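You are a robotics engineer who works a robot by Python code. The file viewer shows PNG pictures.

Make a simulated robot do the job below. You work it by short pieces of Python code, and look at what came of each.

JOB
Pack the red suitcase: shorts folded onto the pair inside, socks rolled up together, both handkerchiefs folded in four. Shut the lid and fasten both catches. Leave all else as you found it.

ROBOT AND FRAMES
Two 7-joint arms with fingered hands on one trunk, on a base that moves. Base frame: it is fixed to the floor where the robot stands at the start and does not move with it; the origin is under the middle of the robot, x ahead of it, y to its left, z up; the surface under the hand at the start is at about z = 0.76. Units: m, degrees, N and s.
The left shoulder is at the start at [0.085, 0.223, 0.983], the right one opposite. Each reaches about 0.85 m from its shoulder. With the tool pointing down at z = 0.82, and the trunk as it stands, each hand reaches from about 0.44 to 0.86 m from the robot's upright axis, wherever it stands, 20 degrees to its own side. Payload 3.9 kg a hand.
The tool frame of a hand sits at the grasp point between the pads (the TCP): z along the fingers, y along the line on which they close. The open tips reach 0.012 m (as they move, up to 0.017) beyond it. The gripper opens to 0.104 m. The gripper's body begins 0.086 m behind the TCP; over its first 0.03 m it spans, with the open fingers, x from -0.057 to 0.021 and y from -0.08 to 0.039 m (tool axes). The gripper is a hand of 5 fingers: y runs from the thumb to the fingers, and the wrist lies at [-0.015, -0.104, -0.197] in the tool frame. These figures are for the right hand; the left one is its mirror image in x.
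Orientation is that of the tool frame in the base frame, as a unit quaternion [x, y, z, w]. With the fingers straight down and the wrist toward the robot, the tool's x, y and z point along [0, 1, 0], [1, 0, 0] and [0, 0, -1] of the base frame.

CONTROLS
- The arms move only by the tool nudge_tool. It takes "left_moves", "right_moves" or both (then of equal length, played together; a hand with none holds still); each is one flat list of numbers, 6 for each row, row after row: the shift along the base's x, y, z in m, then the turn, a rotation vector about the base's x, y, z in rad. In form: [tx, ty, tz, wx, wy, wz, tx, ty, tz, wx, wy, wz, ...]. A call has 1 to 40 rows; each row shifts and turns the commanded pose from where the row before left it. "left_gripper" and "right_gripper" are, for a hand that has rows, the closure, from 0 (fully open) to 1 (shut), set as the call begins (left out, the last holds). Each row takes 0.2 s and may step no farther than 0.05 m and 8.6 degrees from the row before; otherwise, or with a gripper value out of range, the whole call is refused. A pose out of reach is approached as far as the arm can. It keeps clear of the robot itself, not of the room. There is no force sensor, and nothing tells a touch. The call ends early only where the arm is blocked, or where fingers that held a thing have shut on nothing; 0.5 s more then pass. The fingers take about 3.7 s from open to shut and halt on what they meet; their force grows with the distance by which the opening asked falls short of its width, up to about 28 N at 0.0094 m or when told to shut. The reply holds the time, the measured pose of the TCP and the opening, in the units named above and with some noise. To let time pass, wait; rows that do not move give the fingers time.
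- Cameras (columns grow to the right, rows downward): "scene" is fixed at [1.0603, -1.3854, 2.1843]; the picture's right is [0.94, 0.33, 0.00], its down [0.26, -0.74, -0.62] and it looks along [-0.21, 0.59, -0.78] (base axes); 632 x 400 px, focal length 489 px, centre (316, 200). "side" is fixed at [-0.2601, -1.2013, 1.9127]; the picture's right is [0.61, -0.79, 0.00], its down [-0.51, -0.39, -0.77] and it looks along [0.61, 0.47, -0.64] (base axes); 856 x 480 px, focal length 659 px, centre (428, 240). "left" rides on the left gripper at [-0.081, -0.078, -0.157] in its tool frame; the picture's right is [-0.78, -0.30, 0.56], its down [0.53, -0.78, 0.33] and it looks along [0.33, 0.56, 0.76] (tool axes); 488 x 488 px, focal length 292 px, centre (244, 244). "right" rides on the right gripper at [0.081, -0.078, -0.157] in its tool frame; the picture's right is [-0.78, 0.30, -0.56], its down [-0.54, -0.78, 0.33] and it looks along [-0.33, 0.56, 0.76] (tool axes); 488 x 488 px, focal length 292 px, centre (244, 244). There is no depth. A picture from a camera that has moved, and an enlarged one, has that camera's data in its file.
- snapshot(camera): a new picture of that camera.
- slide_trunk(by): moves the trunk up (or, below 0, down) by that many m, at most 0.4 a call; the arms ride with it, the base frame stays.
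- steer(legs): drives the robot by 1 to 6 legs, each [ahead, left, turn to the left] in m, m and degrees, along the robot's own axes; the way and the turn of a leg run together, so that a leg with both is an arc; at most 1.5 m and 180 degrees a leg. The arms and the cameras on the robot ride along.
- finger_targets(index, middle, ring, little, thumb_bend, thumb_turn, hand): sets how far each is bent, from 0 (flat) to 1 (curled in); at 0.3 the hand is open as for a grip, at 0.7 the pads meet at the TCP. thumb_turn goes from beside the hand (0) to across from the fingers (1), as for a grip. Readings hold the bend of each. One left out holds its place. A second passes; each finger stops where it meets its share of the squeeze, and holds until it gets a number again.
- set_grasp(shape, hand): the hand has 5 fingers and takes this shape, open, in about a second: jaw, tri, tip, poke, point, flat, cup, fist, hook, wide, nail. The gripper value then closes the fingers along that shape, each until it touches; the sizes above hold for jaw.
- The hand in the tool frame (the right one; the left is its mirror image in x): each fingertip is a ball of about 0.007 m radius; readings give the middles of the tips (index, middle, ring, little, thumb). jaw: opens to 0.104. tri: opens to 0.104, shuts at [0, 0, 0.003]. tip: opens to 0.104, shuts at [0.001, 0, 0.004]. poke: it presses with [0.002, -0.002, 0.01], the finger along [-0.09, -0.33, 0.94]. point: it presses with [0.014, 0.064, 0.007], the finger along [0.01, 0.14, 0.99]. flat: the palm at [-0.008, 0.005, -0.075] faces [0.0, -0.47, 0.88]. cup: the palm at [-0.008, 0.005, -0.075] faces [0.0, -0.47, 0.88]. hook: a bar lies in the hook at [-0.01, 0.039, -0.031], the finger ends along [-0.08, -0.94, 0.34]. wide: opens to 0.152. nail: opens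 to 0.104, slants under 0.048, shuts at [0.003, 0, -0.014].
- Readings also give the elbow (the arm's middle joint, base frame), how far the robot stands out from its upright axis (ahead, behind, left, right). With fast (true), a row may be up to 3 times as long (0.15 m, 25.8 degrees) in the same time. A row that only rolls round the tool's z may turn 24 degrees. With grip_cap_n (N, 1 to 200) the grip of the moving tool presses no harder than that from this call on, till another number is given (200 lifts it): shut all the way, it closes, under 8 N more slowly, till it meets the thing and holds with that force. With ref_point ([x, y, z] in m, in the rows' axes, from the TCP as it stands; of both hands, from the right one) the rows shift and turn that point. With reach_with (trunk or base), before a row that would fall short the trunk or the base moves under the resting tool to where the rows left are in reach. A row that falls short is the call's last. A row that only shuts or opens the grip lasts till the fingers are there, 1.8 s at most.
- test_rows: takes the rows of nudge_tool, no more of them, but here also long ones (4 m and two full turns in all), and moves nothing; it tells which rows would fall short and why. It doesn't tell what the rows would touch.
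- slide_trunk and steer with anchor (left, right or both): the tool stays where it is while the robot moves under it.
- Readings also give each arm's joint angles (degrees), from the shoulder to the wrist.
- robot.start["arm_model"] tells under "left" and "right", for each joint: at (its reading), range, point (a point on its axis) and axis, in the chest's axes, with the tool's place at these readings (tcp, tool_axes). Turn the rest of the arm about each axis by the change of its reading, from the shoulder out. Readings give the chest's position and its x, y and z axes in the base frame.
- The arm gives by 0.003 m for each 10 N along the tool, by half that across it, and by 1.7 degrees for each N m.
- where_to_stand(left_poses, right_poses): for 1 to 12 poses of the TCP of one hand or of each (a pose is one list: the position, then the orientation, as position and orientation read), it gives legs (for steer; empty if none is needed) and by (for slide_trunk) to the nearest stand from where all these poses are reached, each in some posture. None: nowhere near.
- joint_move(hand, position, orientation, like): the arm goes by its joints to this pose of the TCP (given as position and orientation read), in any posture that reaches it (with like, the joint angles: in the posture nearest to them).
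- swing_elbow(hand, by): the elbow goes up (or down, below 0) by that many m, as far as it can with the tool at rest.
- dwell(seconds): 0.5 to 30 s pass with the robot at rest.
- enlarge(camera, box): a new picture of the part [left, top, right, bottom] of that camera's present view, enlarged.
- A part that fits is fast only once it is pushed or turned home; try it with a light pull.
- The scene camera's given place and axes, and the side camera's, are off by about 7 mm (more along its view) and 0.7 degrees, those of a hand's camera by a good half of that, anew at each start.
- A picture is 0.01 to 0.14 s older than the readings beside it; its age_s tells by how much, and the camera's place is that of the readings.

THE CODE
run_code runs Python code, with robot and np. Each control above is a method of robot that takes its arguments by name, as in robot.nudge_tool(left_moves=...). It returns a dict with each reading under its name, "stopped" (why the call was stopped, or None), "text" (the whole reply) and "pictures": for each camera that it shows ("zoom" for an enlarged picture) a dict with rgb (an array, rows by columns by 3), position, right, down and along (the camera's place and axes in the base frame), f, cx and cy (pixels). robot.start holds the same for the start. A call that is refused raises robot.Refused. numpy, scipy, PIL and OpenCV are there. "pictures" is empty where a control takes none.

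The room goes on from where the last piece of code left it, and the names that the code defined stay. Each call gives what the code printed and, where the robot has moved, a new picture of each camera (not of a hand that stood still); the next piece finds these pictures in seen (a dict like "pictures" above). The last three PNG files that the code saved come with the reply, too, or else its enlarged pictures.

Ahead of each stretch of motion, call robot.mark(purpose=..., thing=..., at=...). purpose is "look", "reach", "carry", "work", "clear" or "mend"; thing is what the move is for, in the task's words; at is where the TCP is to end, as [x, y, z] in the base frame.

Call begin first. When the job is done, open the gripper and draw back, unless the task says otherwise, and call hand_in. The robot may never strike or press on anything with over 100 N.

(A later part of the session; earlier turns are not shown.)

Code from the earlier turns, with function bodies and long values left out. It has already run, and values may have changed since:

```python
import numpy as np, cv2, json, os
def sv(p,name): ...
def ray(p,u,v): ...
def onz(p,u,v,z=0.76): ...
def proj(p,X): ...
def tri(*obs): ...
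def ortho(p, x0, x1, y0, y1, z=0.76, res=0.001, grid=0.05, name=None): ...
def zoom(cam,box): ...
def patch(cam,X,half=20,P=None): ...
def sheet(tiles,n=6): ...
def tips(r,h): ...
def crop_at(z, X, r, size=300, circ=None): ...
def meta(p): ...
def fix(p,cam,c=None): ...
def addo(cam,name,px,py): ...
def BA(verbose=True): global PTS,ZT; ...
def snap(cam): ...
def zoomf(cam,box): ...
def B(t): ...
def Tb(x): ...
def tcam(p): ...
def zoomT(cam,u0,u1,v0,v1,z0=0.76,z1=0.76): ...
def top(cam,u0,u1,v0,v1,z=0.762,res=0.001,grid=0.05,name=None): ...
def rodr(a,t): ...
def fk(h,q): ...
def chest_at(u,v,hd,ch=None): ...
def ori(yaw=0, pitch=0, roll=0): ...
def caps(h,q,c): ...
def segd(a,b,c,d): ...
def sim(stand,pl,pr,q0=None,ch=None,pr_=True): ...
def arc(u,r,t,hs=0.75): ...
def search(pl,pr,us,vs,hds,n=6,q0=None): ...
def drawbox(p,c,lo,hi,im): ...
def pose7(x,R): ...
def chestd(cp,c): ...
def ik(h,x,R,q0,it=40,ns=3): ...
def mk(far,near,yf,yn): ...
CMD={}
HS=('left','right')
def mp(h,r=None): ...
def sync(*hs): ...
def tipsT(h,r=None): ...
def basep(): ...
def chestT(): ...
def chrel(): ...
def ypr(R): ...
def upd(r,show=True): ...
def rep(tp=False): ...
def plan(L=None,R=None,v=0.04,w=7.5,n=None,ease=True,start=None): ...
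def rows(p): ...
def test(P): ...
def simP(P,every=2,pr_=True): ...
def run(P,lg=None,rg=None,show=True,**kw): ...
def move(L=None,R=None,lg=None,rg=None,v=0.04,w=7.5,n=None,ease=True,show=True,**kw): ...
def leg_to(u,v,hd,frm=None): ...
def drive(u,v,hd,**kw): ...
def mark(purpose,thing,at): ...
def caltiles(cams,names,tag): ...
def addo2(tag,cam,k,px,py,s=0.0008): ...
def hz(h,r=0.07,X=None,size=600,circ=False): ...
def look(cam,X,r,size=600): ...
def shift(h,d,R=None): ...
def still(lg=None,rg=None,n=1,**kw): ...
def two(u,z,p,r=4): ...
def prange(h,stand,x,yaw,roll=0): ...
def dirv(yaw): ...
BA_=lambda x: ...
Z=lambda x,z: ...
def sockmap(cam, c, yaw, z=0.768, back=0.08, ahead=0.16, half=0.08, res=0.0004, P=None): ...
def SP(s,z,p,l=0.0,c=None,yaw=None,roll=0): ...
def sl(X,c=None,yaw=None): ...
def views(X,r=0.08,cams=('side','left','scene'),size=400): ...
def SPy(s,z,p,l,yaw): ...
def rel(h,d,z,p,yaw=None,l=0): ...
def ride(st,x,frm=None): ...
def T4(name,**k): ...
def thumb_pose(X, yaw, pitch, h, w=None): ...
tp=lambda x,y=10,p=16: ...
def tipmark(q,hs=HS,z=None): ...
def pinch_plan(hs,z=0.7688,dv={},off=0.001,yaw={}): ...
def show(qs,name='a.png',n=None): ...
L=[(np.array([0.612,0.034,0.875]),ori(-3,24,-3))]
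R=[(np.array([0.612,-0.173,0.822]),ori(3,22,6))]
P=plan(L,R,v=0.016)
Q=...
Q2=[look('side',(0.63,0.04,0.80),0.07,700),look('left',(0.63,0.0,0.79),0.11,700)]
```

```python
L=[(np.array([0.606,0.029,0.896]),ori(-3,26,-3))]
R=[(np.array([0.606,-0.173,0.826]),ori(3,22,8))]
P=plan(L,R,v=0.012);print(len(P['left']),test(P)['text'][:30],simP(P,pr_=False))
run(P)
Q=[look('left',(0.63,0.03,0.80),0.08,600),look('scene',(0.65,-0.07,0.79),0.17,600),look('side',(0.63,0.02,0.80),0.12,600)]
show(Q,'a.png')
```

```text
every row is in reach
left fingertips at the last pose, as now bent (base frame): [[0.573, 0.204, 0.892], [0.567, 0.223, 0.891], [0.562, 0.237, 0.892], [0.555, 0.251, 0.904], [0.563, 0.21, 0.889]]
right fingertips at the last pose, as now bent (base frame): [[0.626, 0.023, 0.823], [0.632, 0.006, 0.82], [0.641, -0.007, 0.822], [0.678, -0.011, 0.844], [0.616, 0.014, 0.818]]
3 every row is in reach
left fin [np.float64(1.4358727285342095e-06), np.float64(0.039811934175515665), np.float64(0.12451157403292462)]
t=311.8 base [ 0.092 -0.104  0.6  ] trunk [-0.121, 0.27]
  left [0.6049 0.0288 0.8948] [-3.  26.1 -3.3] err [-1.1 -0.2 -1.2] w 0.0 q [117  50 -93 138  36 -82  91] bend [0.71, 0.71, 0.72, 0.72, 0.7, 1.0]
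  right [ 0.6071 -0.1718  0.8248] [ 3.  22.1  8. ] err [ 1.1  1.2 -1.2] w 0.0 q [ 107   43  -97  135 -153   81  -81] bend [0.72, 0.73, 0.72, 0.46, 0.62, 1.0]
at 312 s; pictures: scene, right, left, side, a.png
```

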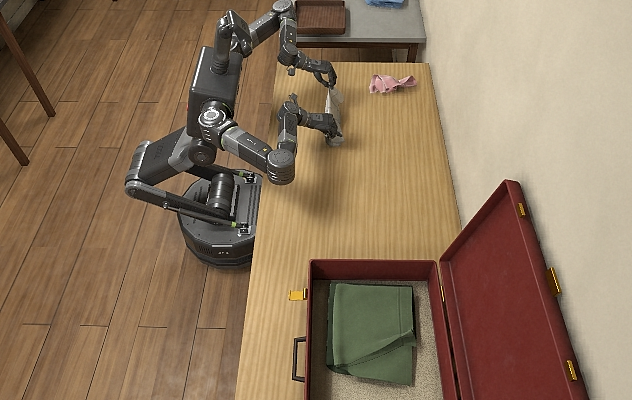

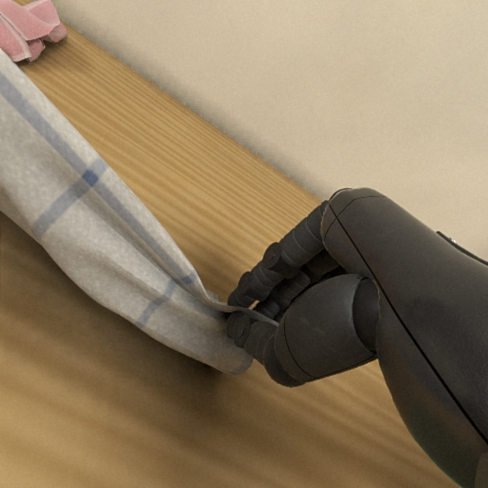

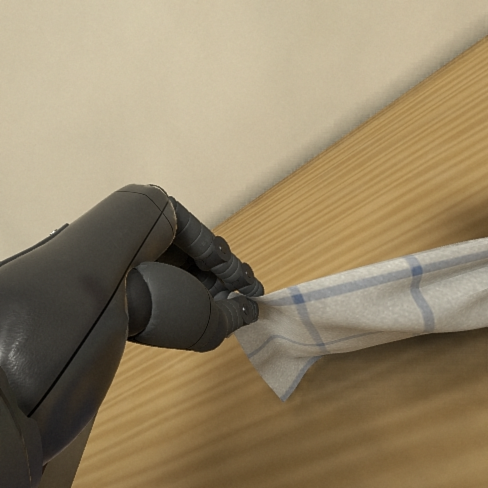

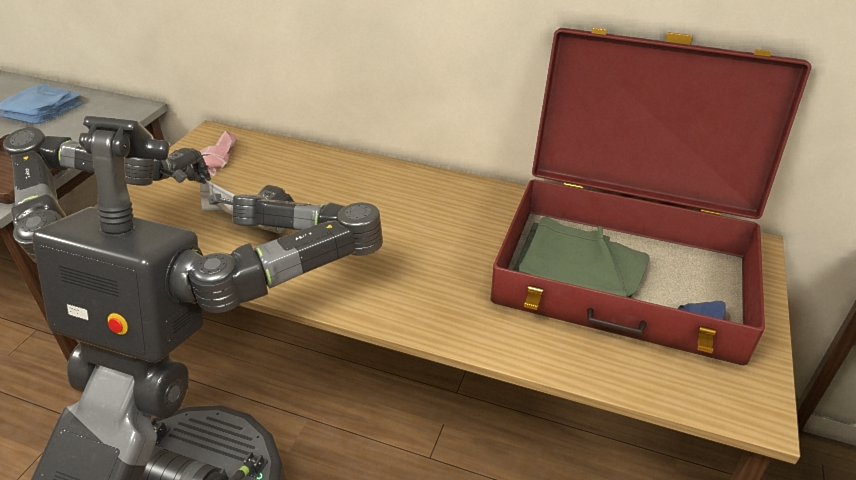

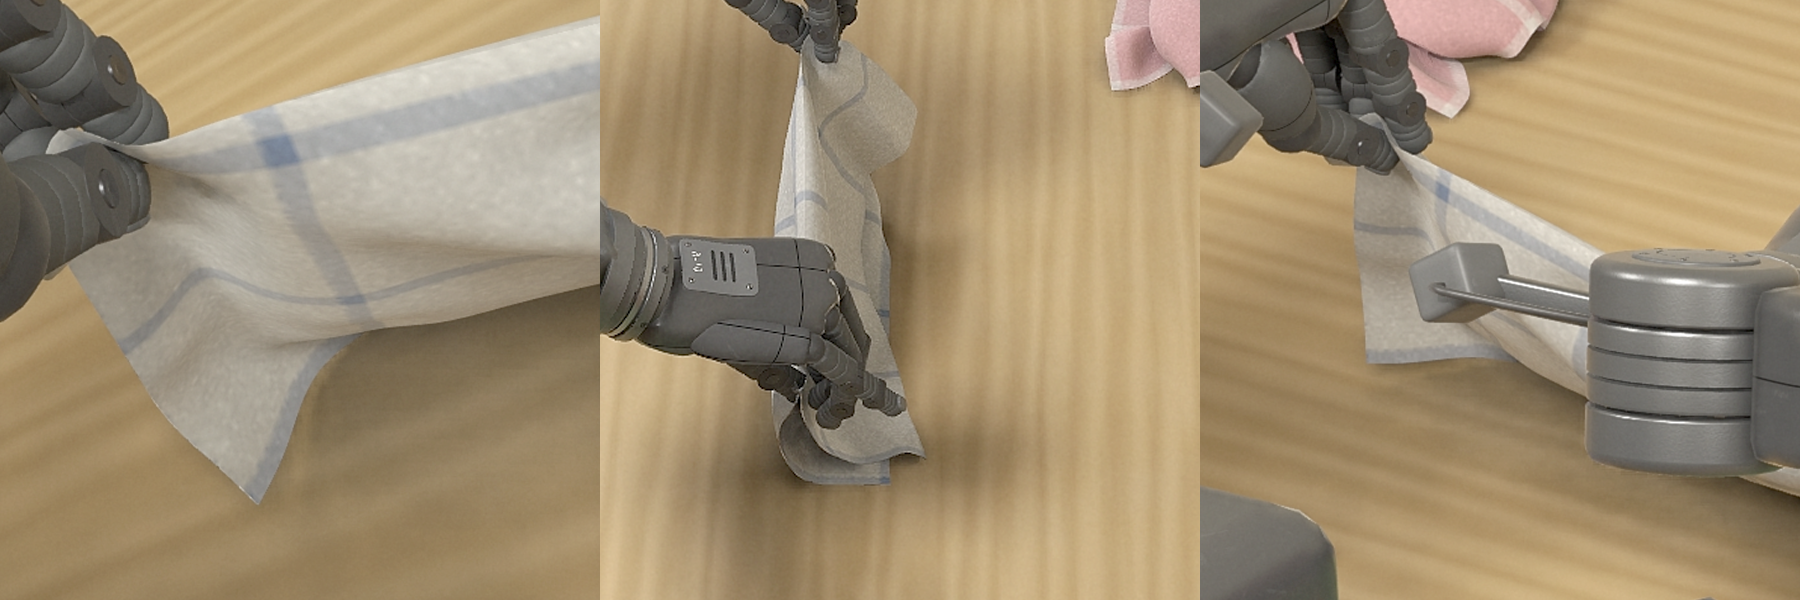

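```python
L=[(np.array([0.592,0.034,0.878]),ori(-3,27,-3)),(np.array([0.578,0.036,0.869]),ori(-3,26,-3))]
R=[(np.array([0.592,-0.173,0.826]),ori(3,21,7)),(np.array([0.578,-0.173,0.826]),ori(3,20,6))]
P=plan(L,R,v=0.01);print(len(P['left']),test(P)['text'][:30],simP(P,pr_=False))
mark('work','white handkerchief (first fold)',(0.52,0.036,0.869))
run(P)
Q0=[look('left',(0.60,0.03,0.80),0.08,600),look('scene',(0.62,-0.07,0.79),0.17,600),look('side',(0.60,0.02,0.80),0.12,600)]
show(Q0,'a.png',3)
```

```text
every row is in reach
left fingertips at the last pose, as now bent (base frame): [[0.545, 0.202, 0.865], [0.538, 0.221, 0.863], [0.534, 0.235, 0.865], [0.526, 0.249, 0.877], [0.534, 0.209, 0.862]]
right fingertips at the last pose, as now bent (base frame): [[0.599, 0.015, 0.823], [0.605, -0.002, 0.821], [0.614, -0.015, 0.822], [0.651, -0.02, 0.845], [0.589, 0.005, 0.819]]
7 every row is in reach
left fin [np.float64(0.00817695826346113), np.float64(0.03289291009564864), np.float64(0.11154779403884058)]
t=315.2 base [ 0.092 -0.104  0.6  ] trunk [-0.121, 0.27]
  left [0.5785 0.0364 0.8674] [-3.  26.1 -3.3] err [ 0.5  0.4 -1.6] w 0.0 q [114  52 -96 144  30 -84  95] bend [0.71, 0.71, 0.72, 0.72, 0.7, 1.0]
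  right [ 0.5788 -0.1724  0.8247] [ 3.  20.4  6.2] err [ 0.8  0.6 -1.3] w 0.0 q [ 107   42  -96  139 -150   87  -80] bend [0.72, 0.73, 0.72, 0.46, 0.62, 1.0]
at 315 s; pictures: scene, right, left, side, a.png
```

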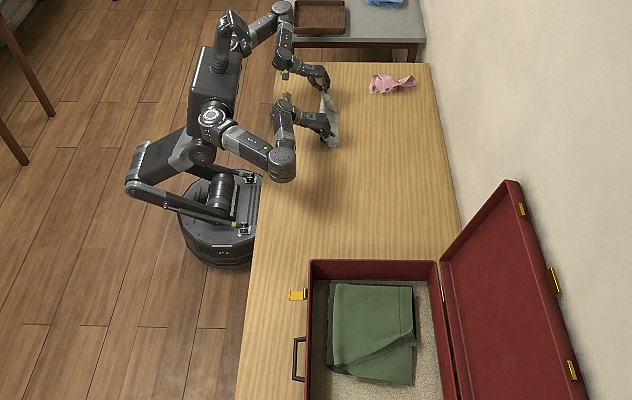

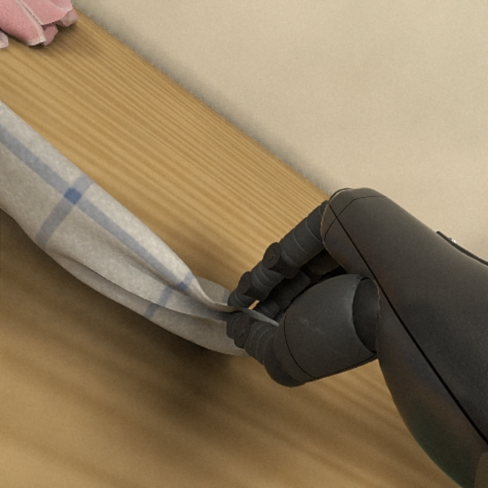

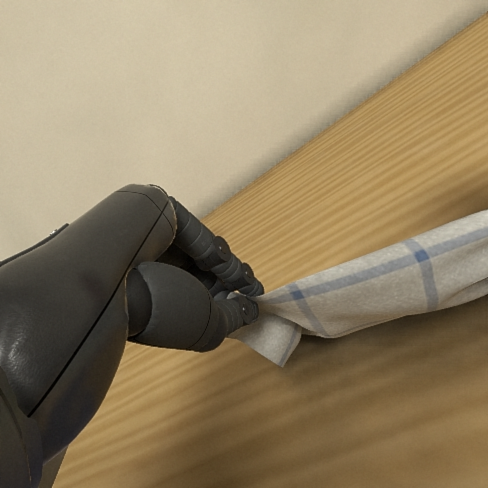

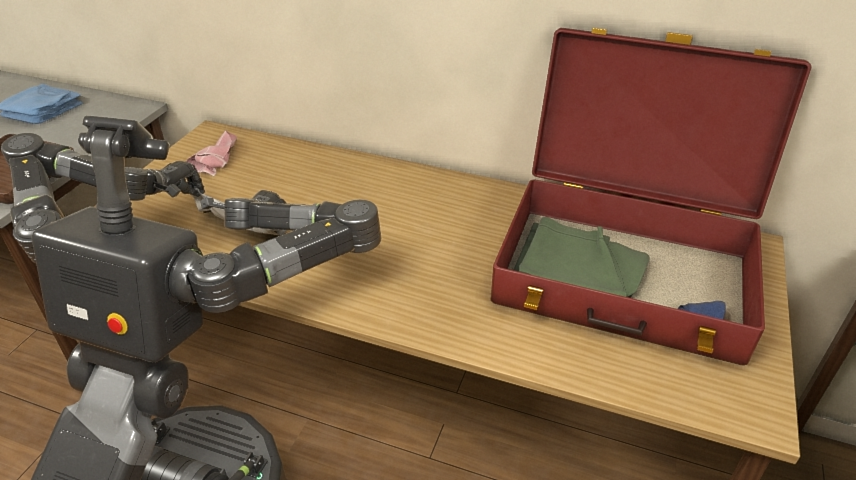

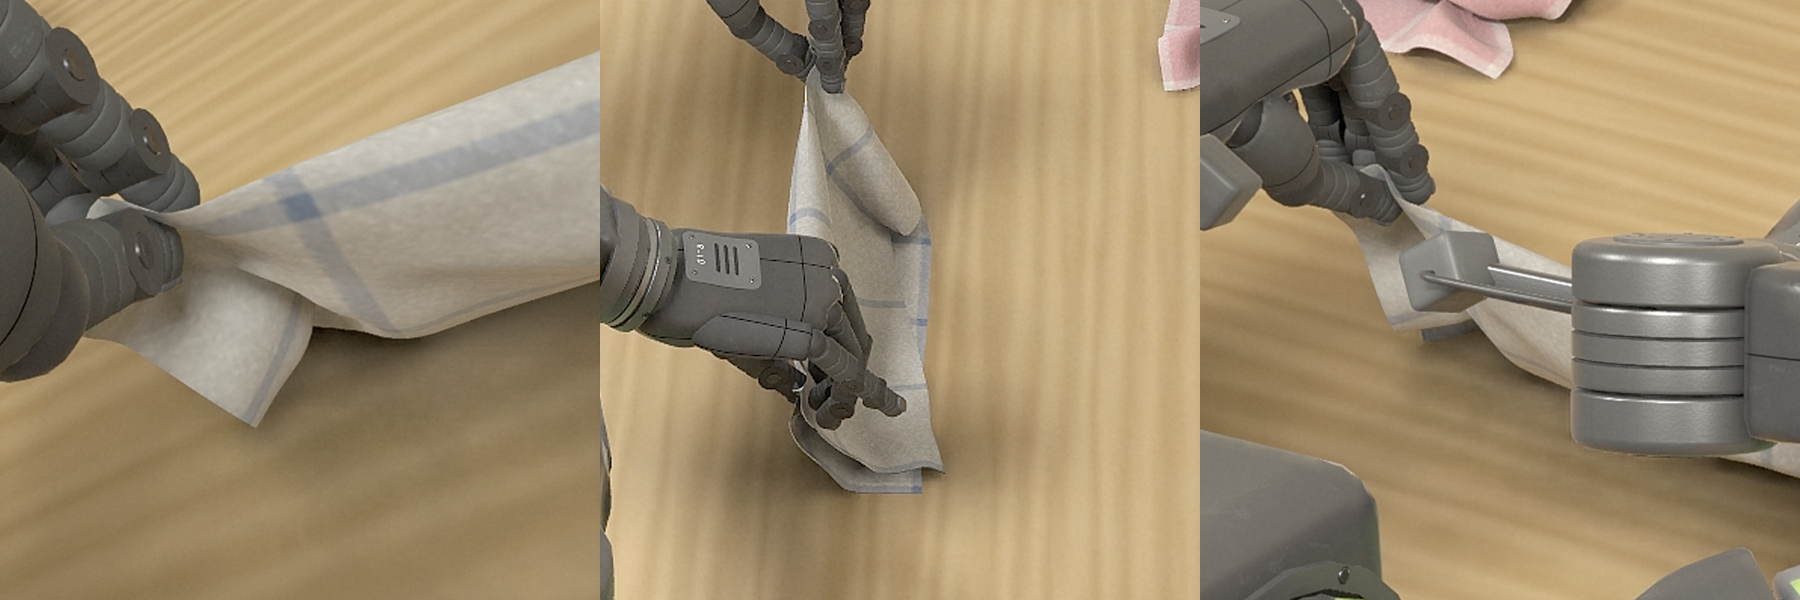

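```python
r=robot.steer(legs=[[-0.06,-0.04,0]]);upd(r,False)
old={h:CMD[h] for h in HS};sync();rep()
Q0=[look('left',Z(mp('left')[0]+[0.03,0,0],0.80),0.08,600),look('scene',(0.57,-0.10,0.79),0.17,600),look('side',(0.55,-0.02,0.80),0.12,600)]
show(Q0,'a.png',3)
```

```text
t=316.8 base [ 0.032 -0.137  0.8  ] trunk [-0.121, 0.27]
  left [ 0.5191 -0.0051  0.8676] [-2.7 25.9 -3.2] err [0. 0. 0.] w 0.0 q [114  51 -96 144  31 -85  95] bend [0.71, 0.71, 0.72, 0.72, 0.7, 1.0]
  right [ 0.5193 -0.2131  0.8245] [ 3.1 20.2  5.9] err [0. 0. 0.] w 0.0 q [ 107   41  -96  139 -150   88  -80] bend [0.72, 0.73, 0.72, 0.46, 0.62, 1.0]
at 317 s; pictures: scene, right, left, side, a.png
```

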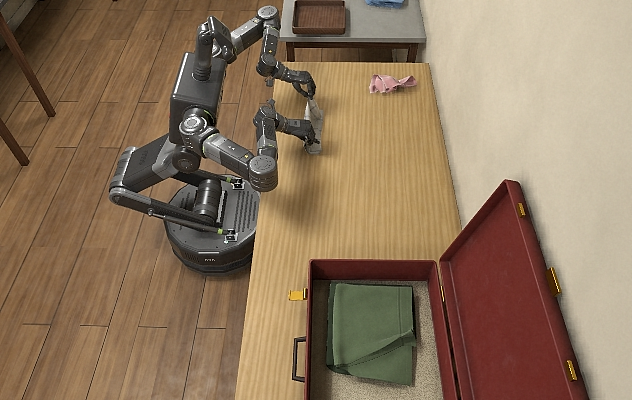

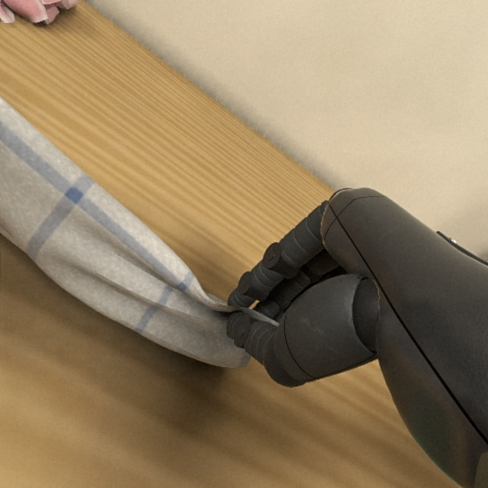

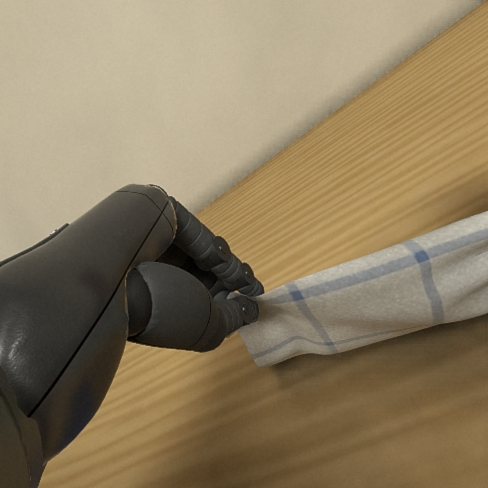

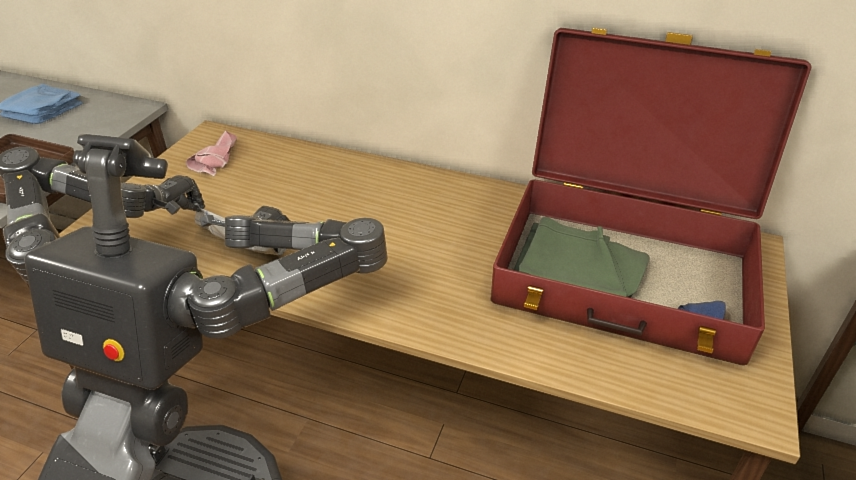

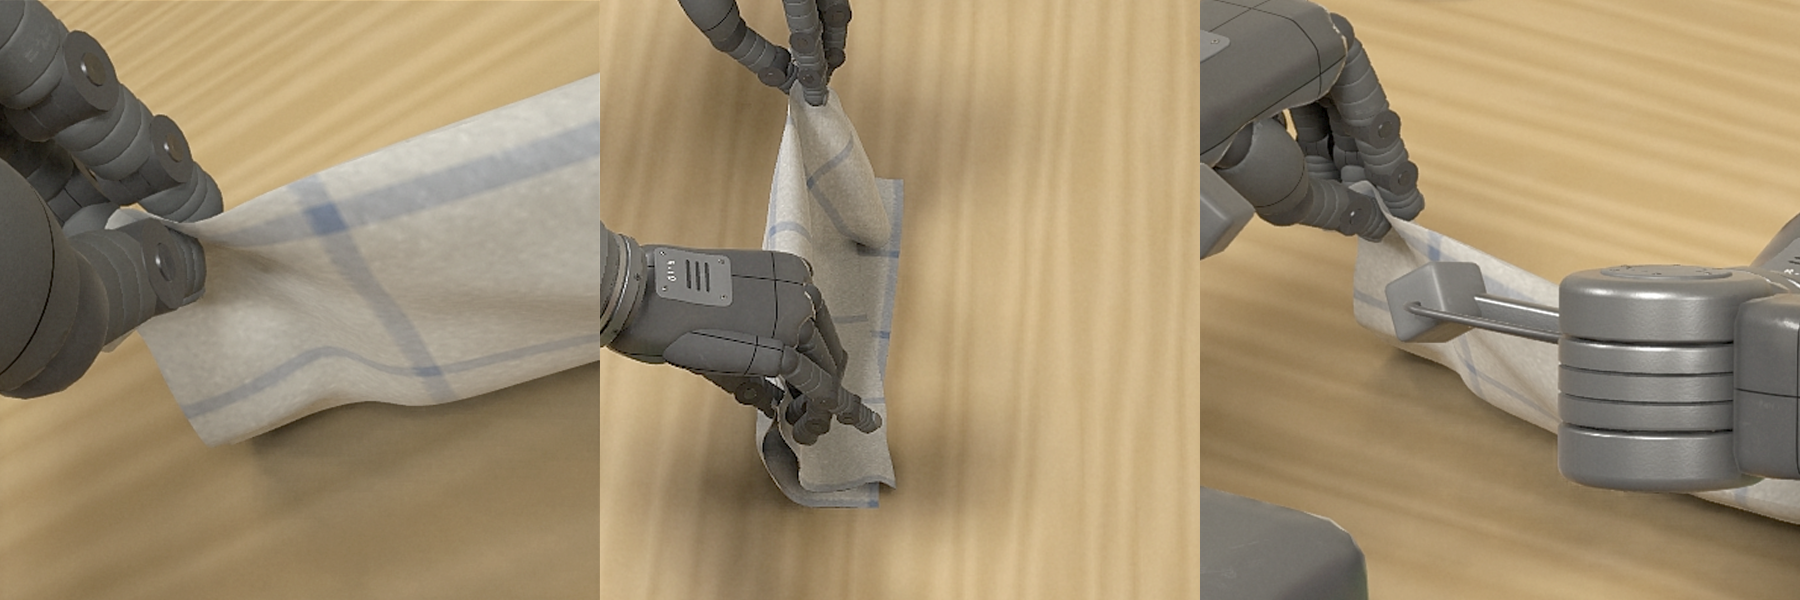

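```python
Q0=[look('scene',(0.555,-0.01,0.80),0.08,700),look('side',(0.54,0.0,0.81),0.08,700)]
show(Q0,'a.png')
show([top('scene',0.42,0.66,-0.28,0.1,res=0.0005,grid=0.02)],'b.png')
```

```text
at 317 s; pictures: a.png, b.png
```

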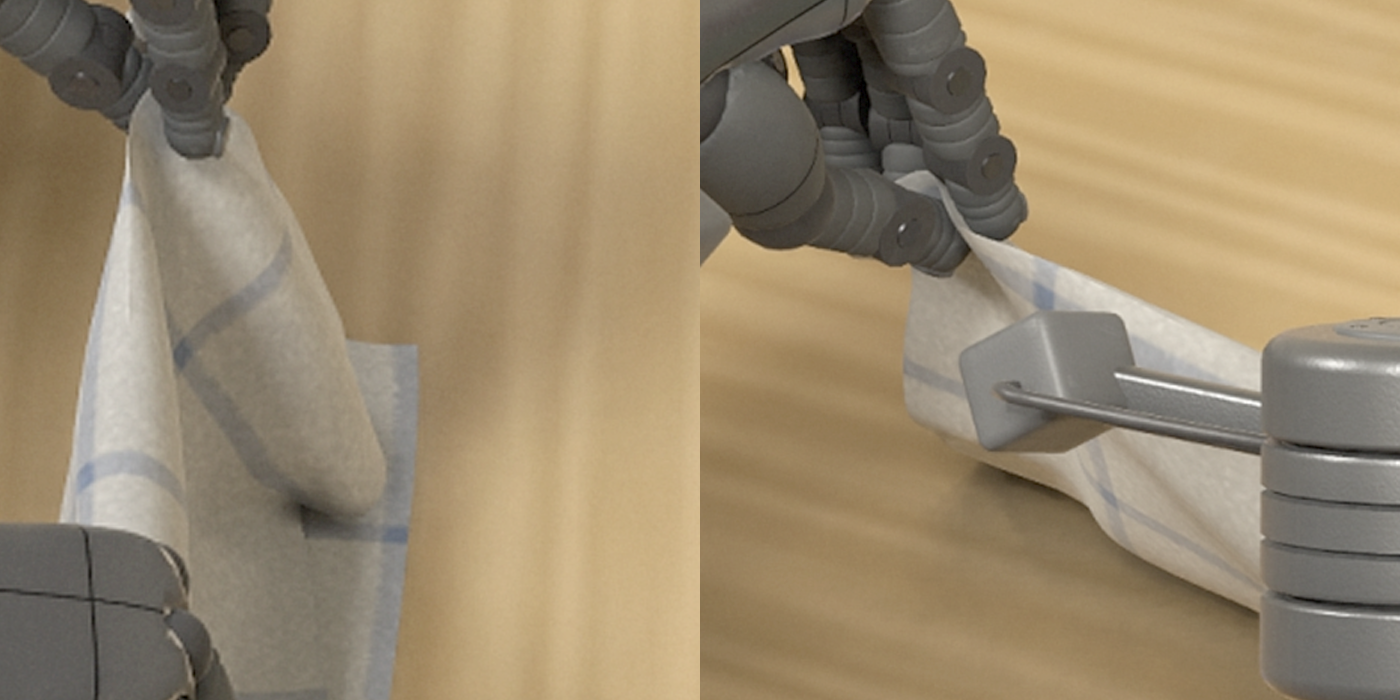

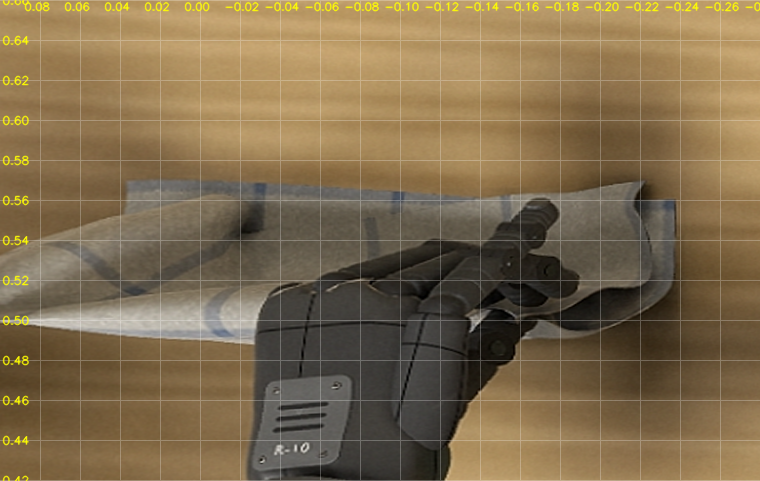

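```python
L=[(np.array([0.512,-0.004,0.86]),ori(-16,24,-3)),(np.array([0.498,-0.003,0.835]),ori(-26,22,-3))]
R=[(np.array([0.510,-0.214,0.822]),ori(3,18,5)),(np.array([0.496,-0.215,0.815]),ori(3,15,4))]
P=plan(L,R,v=0.01,w=5);print(len(P['left']),test(P)['text'][:30],simP(P,pr_=False))
```

```text
every row is in reach
left fingertips at the last pose, as now bent (base frame): [[0.478, 0.139, 0.833], [0.479, 0.159, 0.831], [0.48, 0.174, 0.833], [0.48, 0.189, 0.845], [0.47, 0.149, 0.83]]
right fingertips at the last pose, as now bent (base frame): [[0.533, -0.051, 0.813], [0.538, -0.068, 0.812], [0.547, -0.081, 0.814], [0.586, -0.085, 0.833], [0.522, -0.061, 0.81]]
8 every row is in reach
left fin [np.float64(0.007581171029724526), np.float64(0.03771827818115453), np.float64(0.11008688895325511)]
at 317 s; pictures: scene, side
```

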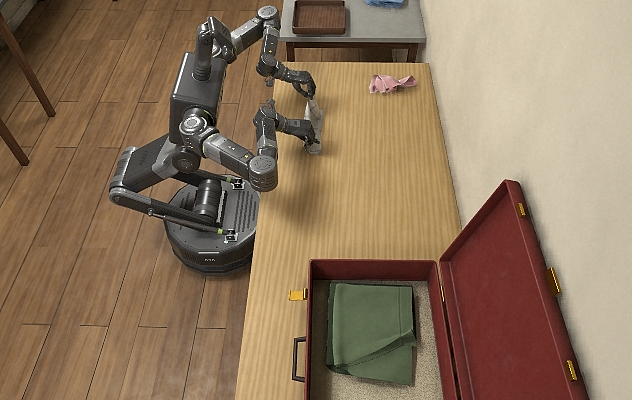

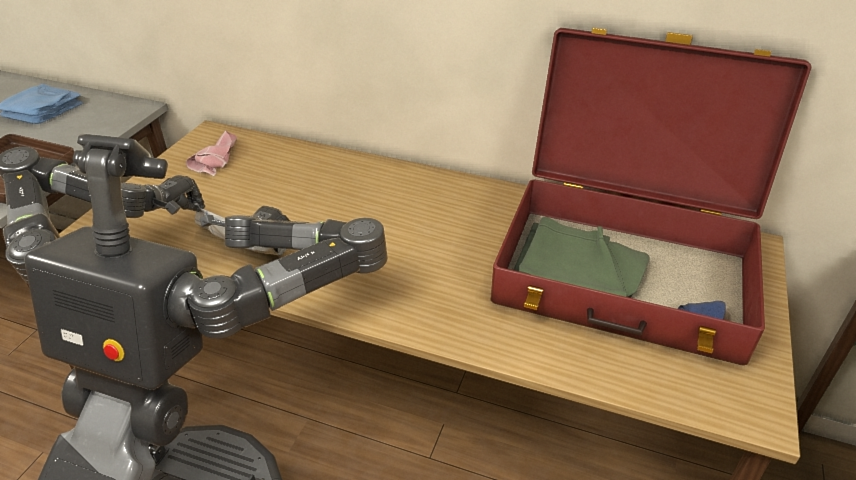

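```python
rep()
print(np.round(P['left'][0][0],3),np.round(P['left'][-1][0],3))
if np.linalg.norm(CMD['left'][0]-P['left'][0][0])<0.002:
    mark('work','white handkerchief (first fold)',P['left'][-1][0])
    run(P)
Q0=[look('scene',(0.54,-0.01,0.79),0.08,600),look('side',(0.53,0.0,0.80),0.09,600),look('left',(0.54,0.0,0.79),0.08,600)]
show(Q0,'a.png')
show([top('scene',0.42,0.66,-0.28,0.1,res=0.0005,grid=0.02)],'b.png')
```

```text
t=316.8 base [ 0.032 -0.137  0.8  ] trunk [-0.121, 0.27]
  left [ 0.5191 -0.0051  0.8676] [-2.7 25.9 -3.2] err [0. 0. 0.] w 0.0 q [114  51 -96 144  31 -85  95] bend [0.71, 0.71, 0.72, 0.72, 0.7, 1.0]
  right [ 0.5193 -0.2131  0.8245] [ 3.1 20.2  5.9] err [0. 0. 0.] w 0.0 q [ 107   41  -96  139 -150   88  -80] bend [0.72, 0.73, 0.72, 0.46, 0.62, 1.0]
[ 0.519 -0.005  0.868] [ 0.498 -0.003  0.835]
t=319.2 base [ 0.032 -0.137  0.8  ] trunk [-0.121, 0.27]
  left [ 0.4981 -0.0031  0.8358] [-25.9  22.3  -3. ] err [ 0.1 -0.1  0.8] w 0.0 q [111  67 -99 142  36 -51  71] bend [0.71, 0.71, 0.72, 0.72, 0.71, 1.0]
  right [ 0.4957 -0.2148  0.8151] [ 2.8 15.1  4.2] err [-0.3  0.2  0.1] w 0.0 q [ 108   40  -95  141 -143   91  -79] bend [0.72, 0.73, 0.72, 0.46, 0.62, 1.0]
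at 319 s; pictures: scene, right, left, side, a.png, b.png
```

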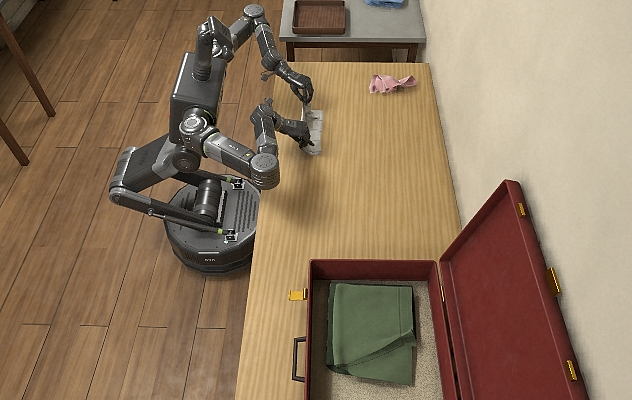

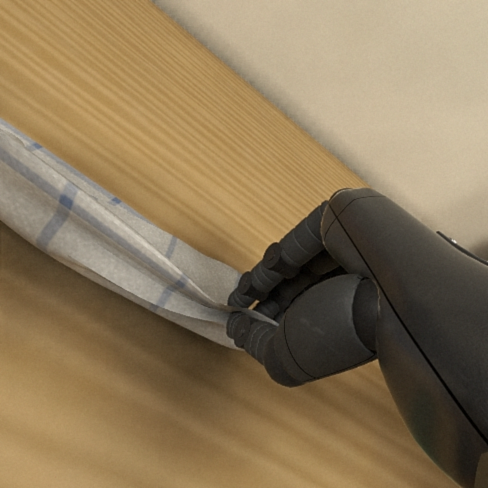

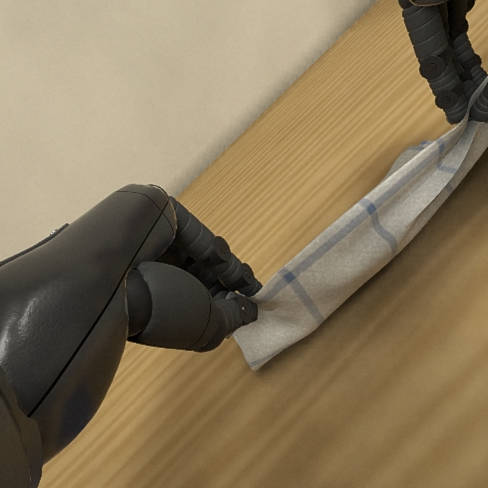

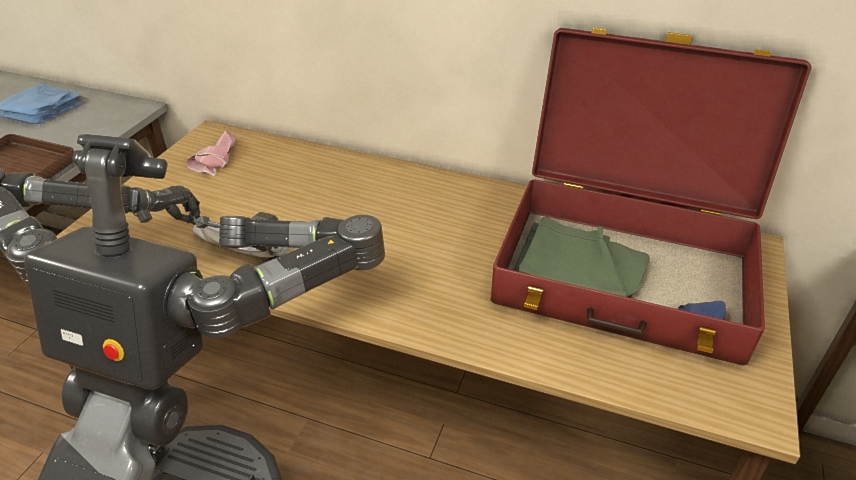

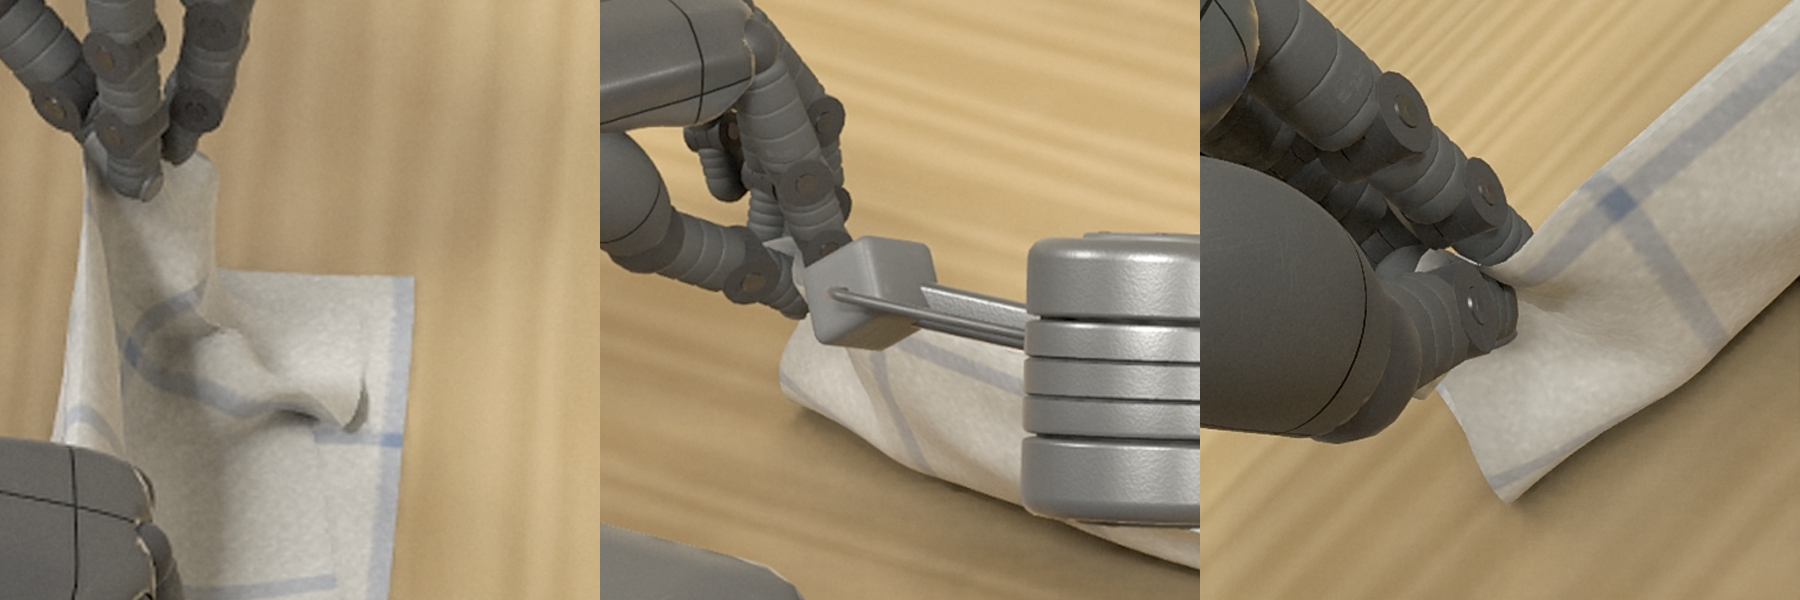

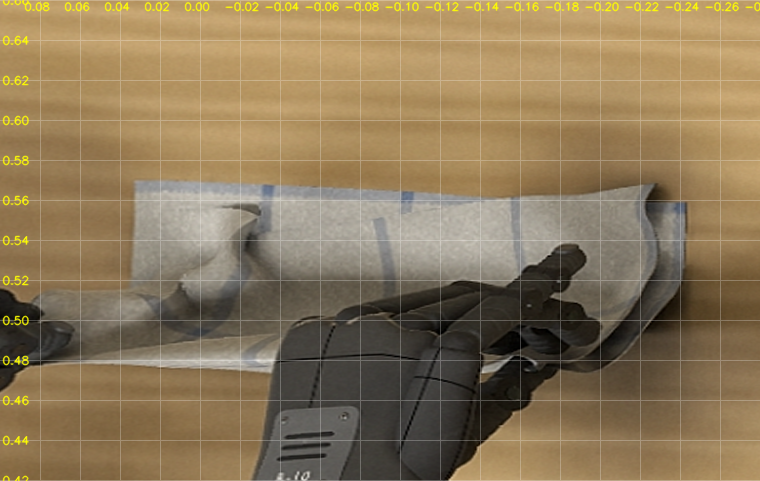

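```python
L=[(np.array([0.516,-0.004,0.874]),ori(-36,26,-3))]
R=[(np.array([0.505,-0.214,0.826]),ori(3,16,5))]
P=plan(L,R,v=0.012,w=5);print(len(P['left']),test(P)['text'][:30],simP(P,pr_=False))
mark('mend','white handkerchief corner',L[-1][0])
run(P)
Q0=[look('scene',(0.54,-0.01,0.80),0.09,600),look('side',(0.53,0.0,0.81),0.09,600),look('left',(0.54,0.0,0.80),0.08,600)]
show(Q0,'a.png')
```

```text
every row is in reach
left fingertips at the last pose, as now bent (base frame): [[0.493, 0.143, 0.872], [0.5, 0.162, 0.871], [0.503, 0.177, 0.872], [0.504, 0.192, 0.884], [0.489, 0.154, 0.869]]
right fingertips at the last pose, as now bent (base frame): [[0.541, -0.048, 0.824], [0.547, -0.065, 0.823], [0.555, -0.078, 0.824], [0.594, -0.081, 0.844], [0.531, -0.057, 0.821]]
6 every row is in reach
left fin [np.float64(2.7120726006426905e-06), np.float64(0.09194364347729858), np.float64(0.11106524543898824)]
t=320.7 base [ 0.032 -0.137  0.8  ] trunk [-0.121, 0.27]
  left [ 0.5164 -0.0045  0.875 ] [-36.2  26.4  -2.8] err [ 0.4 -0.5  1. ] w 0.0 q [ 118   70 -101  136   51  -35   53] bend [0.71, 0.71, 0.72, 0.72, 0.71, 1.0]
  right [ 0.5047 -0.2138  0.8264] [ 3.2 16.   4.8] err [-0.3  0.2  0.4] w 0.0 q [ 109   40  -94  140 -143   89  -80] bend [0.72, 0.73, 0.72, 0.46, 0.62, 1.0]
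at 321 s; pictures: scene, right, left, side, a.png
```

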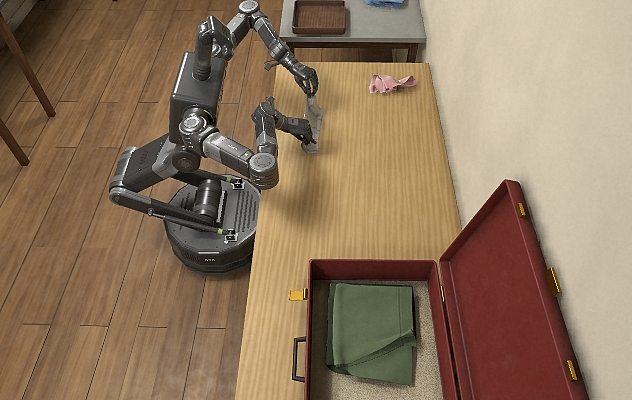

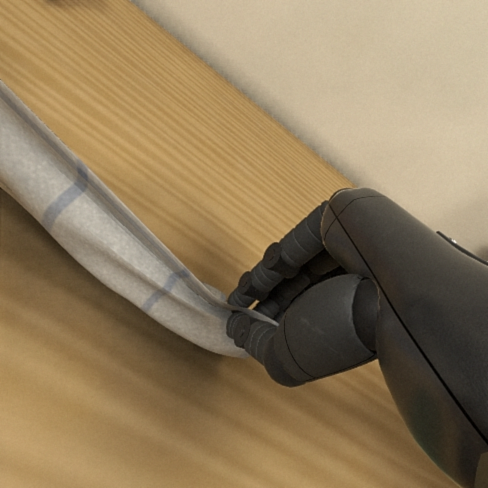

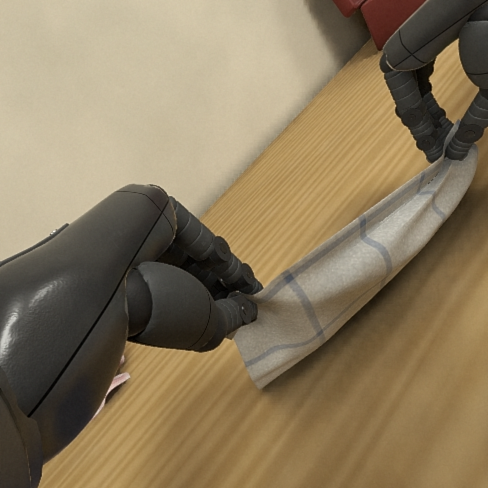

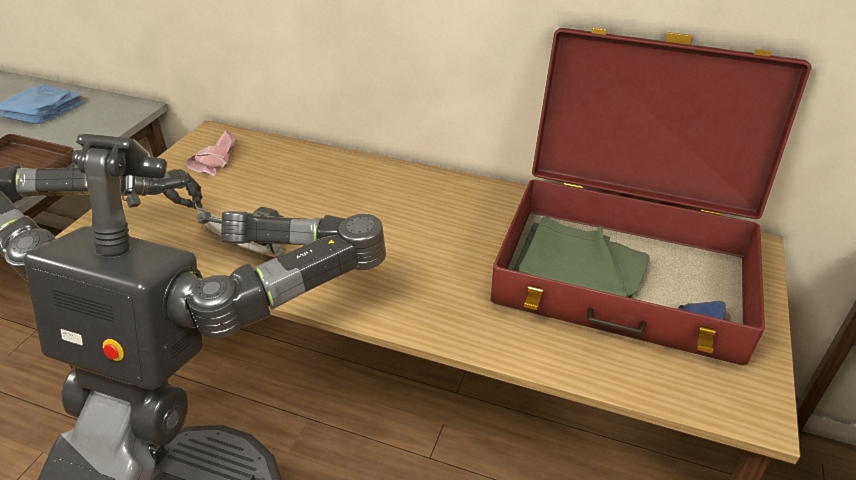

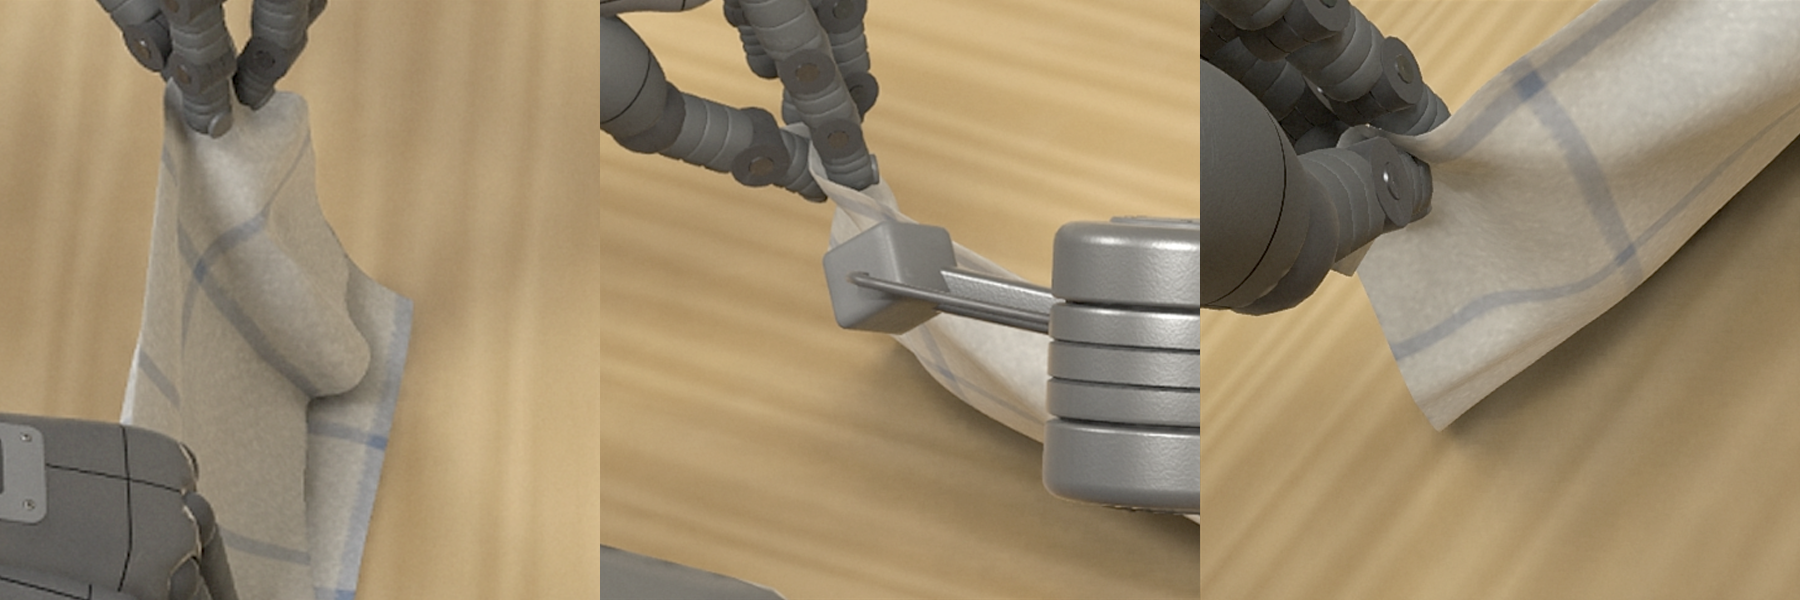

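```python
L=[(np.array([0.535,-0.008,0.882]),ori(-28,28,-3)),(np.array([0.562,-0.010,0.876]),ori(-20,30,-3))]
R=[(np.array([0.510,-0.213,0.829]),ori(3,17,5)),(np.array([0.520,-0.213,0.832]),ori(3,18,5))]
P=plan(L,R,v=0.012,w=5);print(len(P['left']),test(P)['text'][:30],simP(P,pr_=False))
mark('mend','white handkerchief corner',L[-1][0])
run(P)
Q0=[look('scene',(0.56,-0.02,0.80),0.09,600),look('side',(0.55,0.0,0.81),0.09,600),look('left',(0.56,0.0,0.80),0.08,600)]
show(Q0,'a.png')
```

```text
every row is in reach
left fingertips at the last pose, as now bent (base frame): [[0.541, 0.152, 0.874], [0.543, 0.172, 0.872], [0.541, 0.187, 0.874], [0.537, 0.202, 0.886], [0.534, 0.162, 0.87]]
right fingertips at the last pose, as now bent (base frame): [[0.555, -0.042, 0.83], [0.561, -0.059, 0.828], [0.569, -0.072, 0.83], [0.607, -0.076, 0.852], [0.545, -0.051, 0.827]]
7 every row is in reach
left fin [np.float64(2.4805571667311053e-06), np.float64(0.06978964753635428), np.float64(0.11553842918225635)]
t=322.6 base [ 0.032 -0.137  0.8  ] trunk [-0.121, 0.27]
  left [ 0.5619 -0.0099  0.8768] [-20.   30.   -2.8] err [-0.1  0.1  0.8] w 0.0 q [110  60 -95 135  29 -54  77] bend [0.71, 0.71, 0.72, 0.72, 0.71, 1.0]
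  right [ 0.5193 -0.2133  0.8328] [ 2.9 18.1  5.2] err [-0.7 -0.3  0.8] w 0.0 q [ 109   41  -94  138 -145   88  -81] bend [0.72, 0.73, 0.72, 0.46, 0.62, 1.0]
at 323 s; pictures: scene, right, left, side, a.png
```

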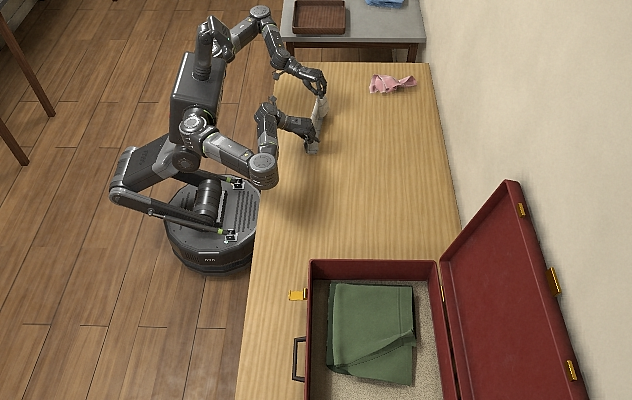

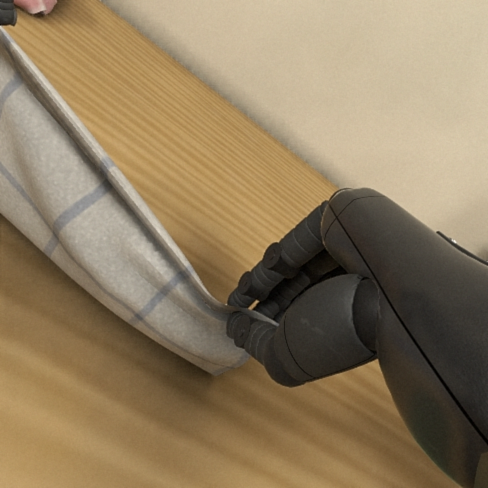

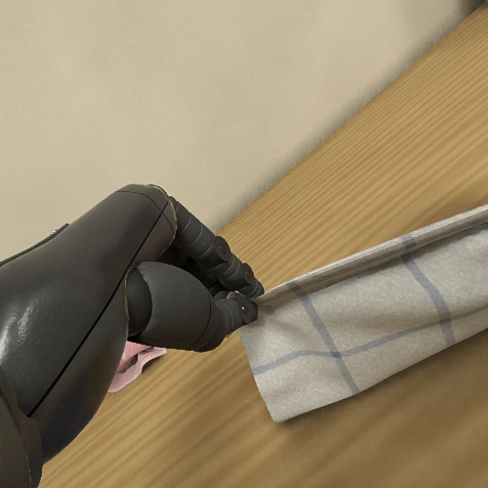

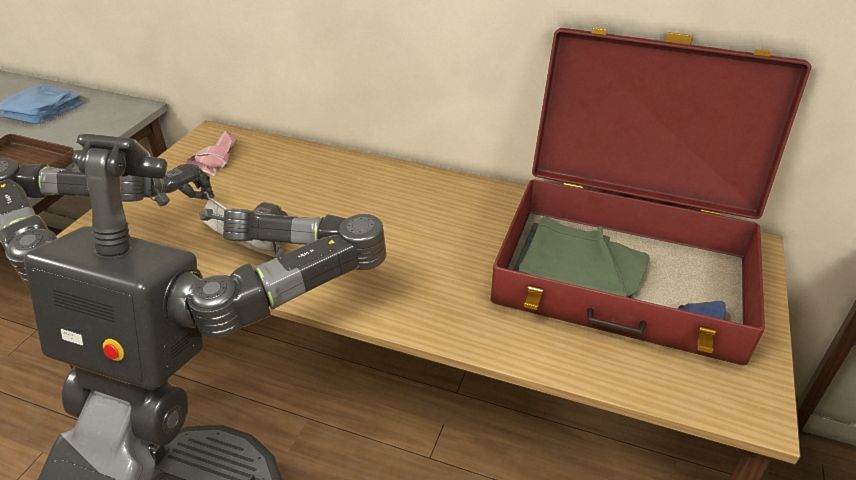

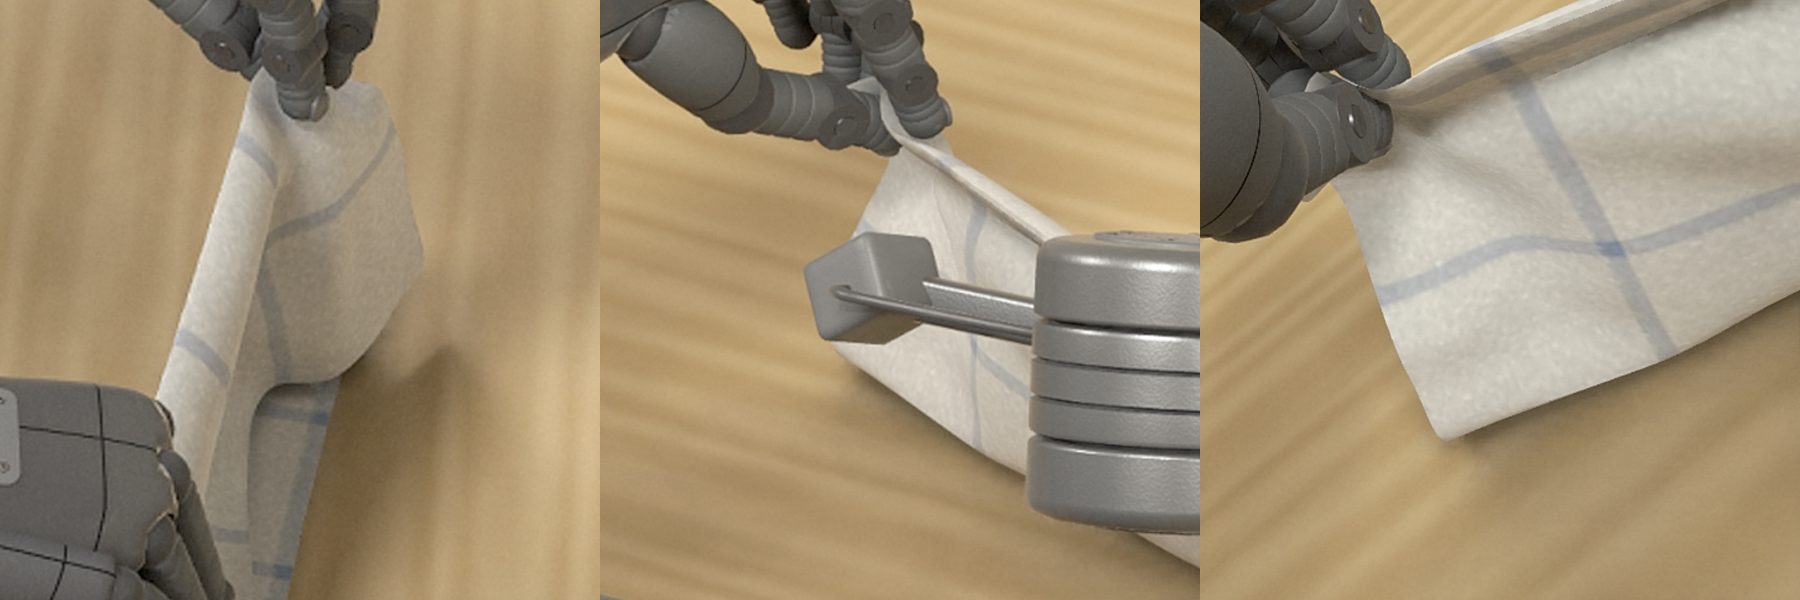

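```python
Q0=[look('scene',(0.55,-0.11,0.79),0.17,900)]
show(Q0,'a.png')
show([top('scene',0.42,0.66,-0.28,0.1,res=0.0005,grid=0.02)],'b.png')
```

```text
at 323 s; pictures: a.png, b.png
```

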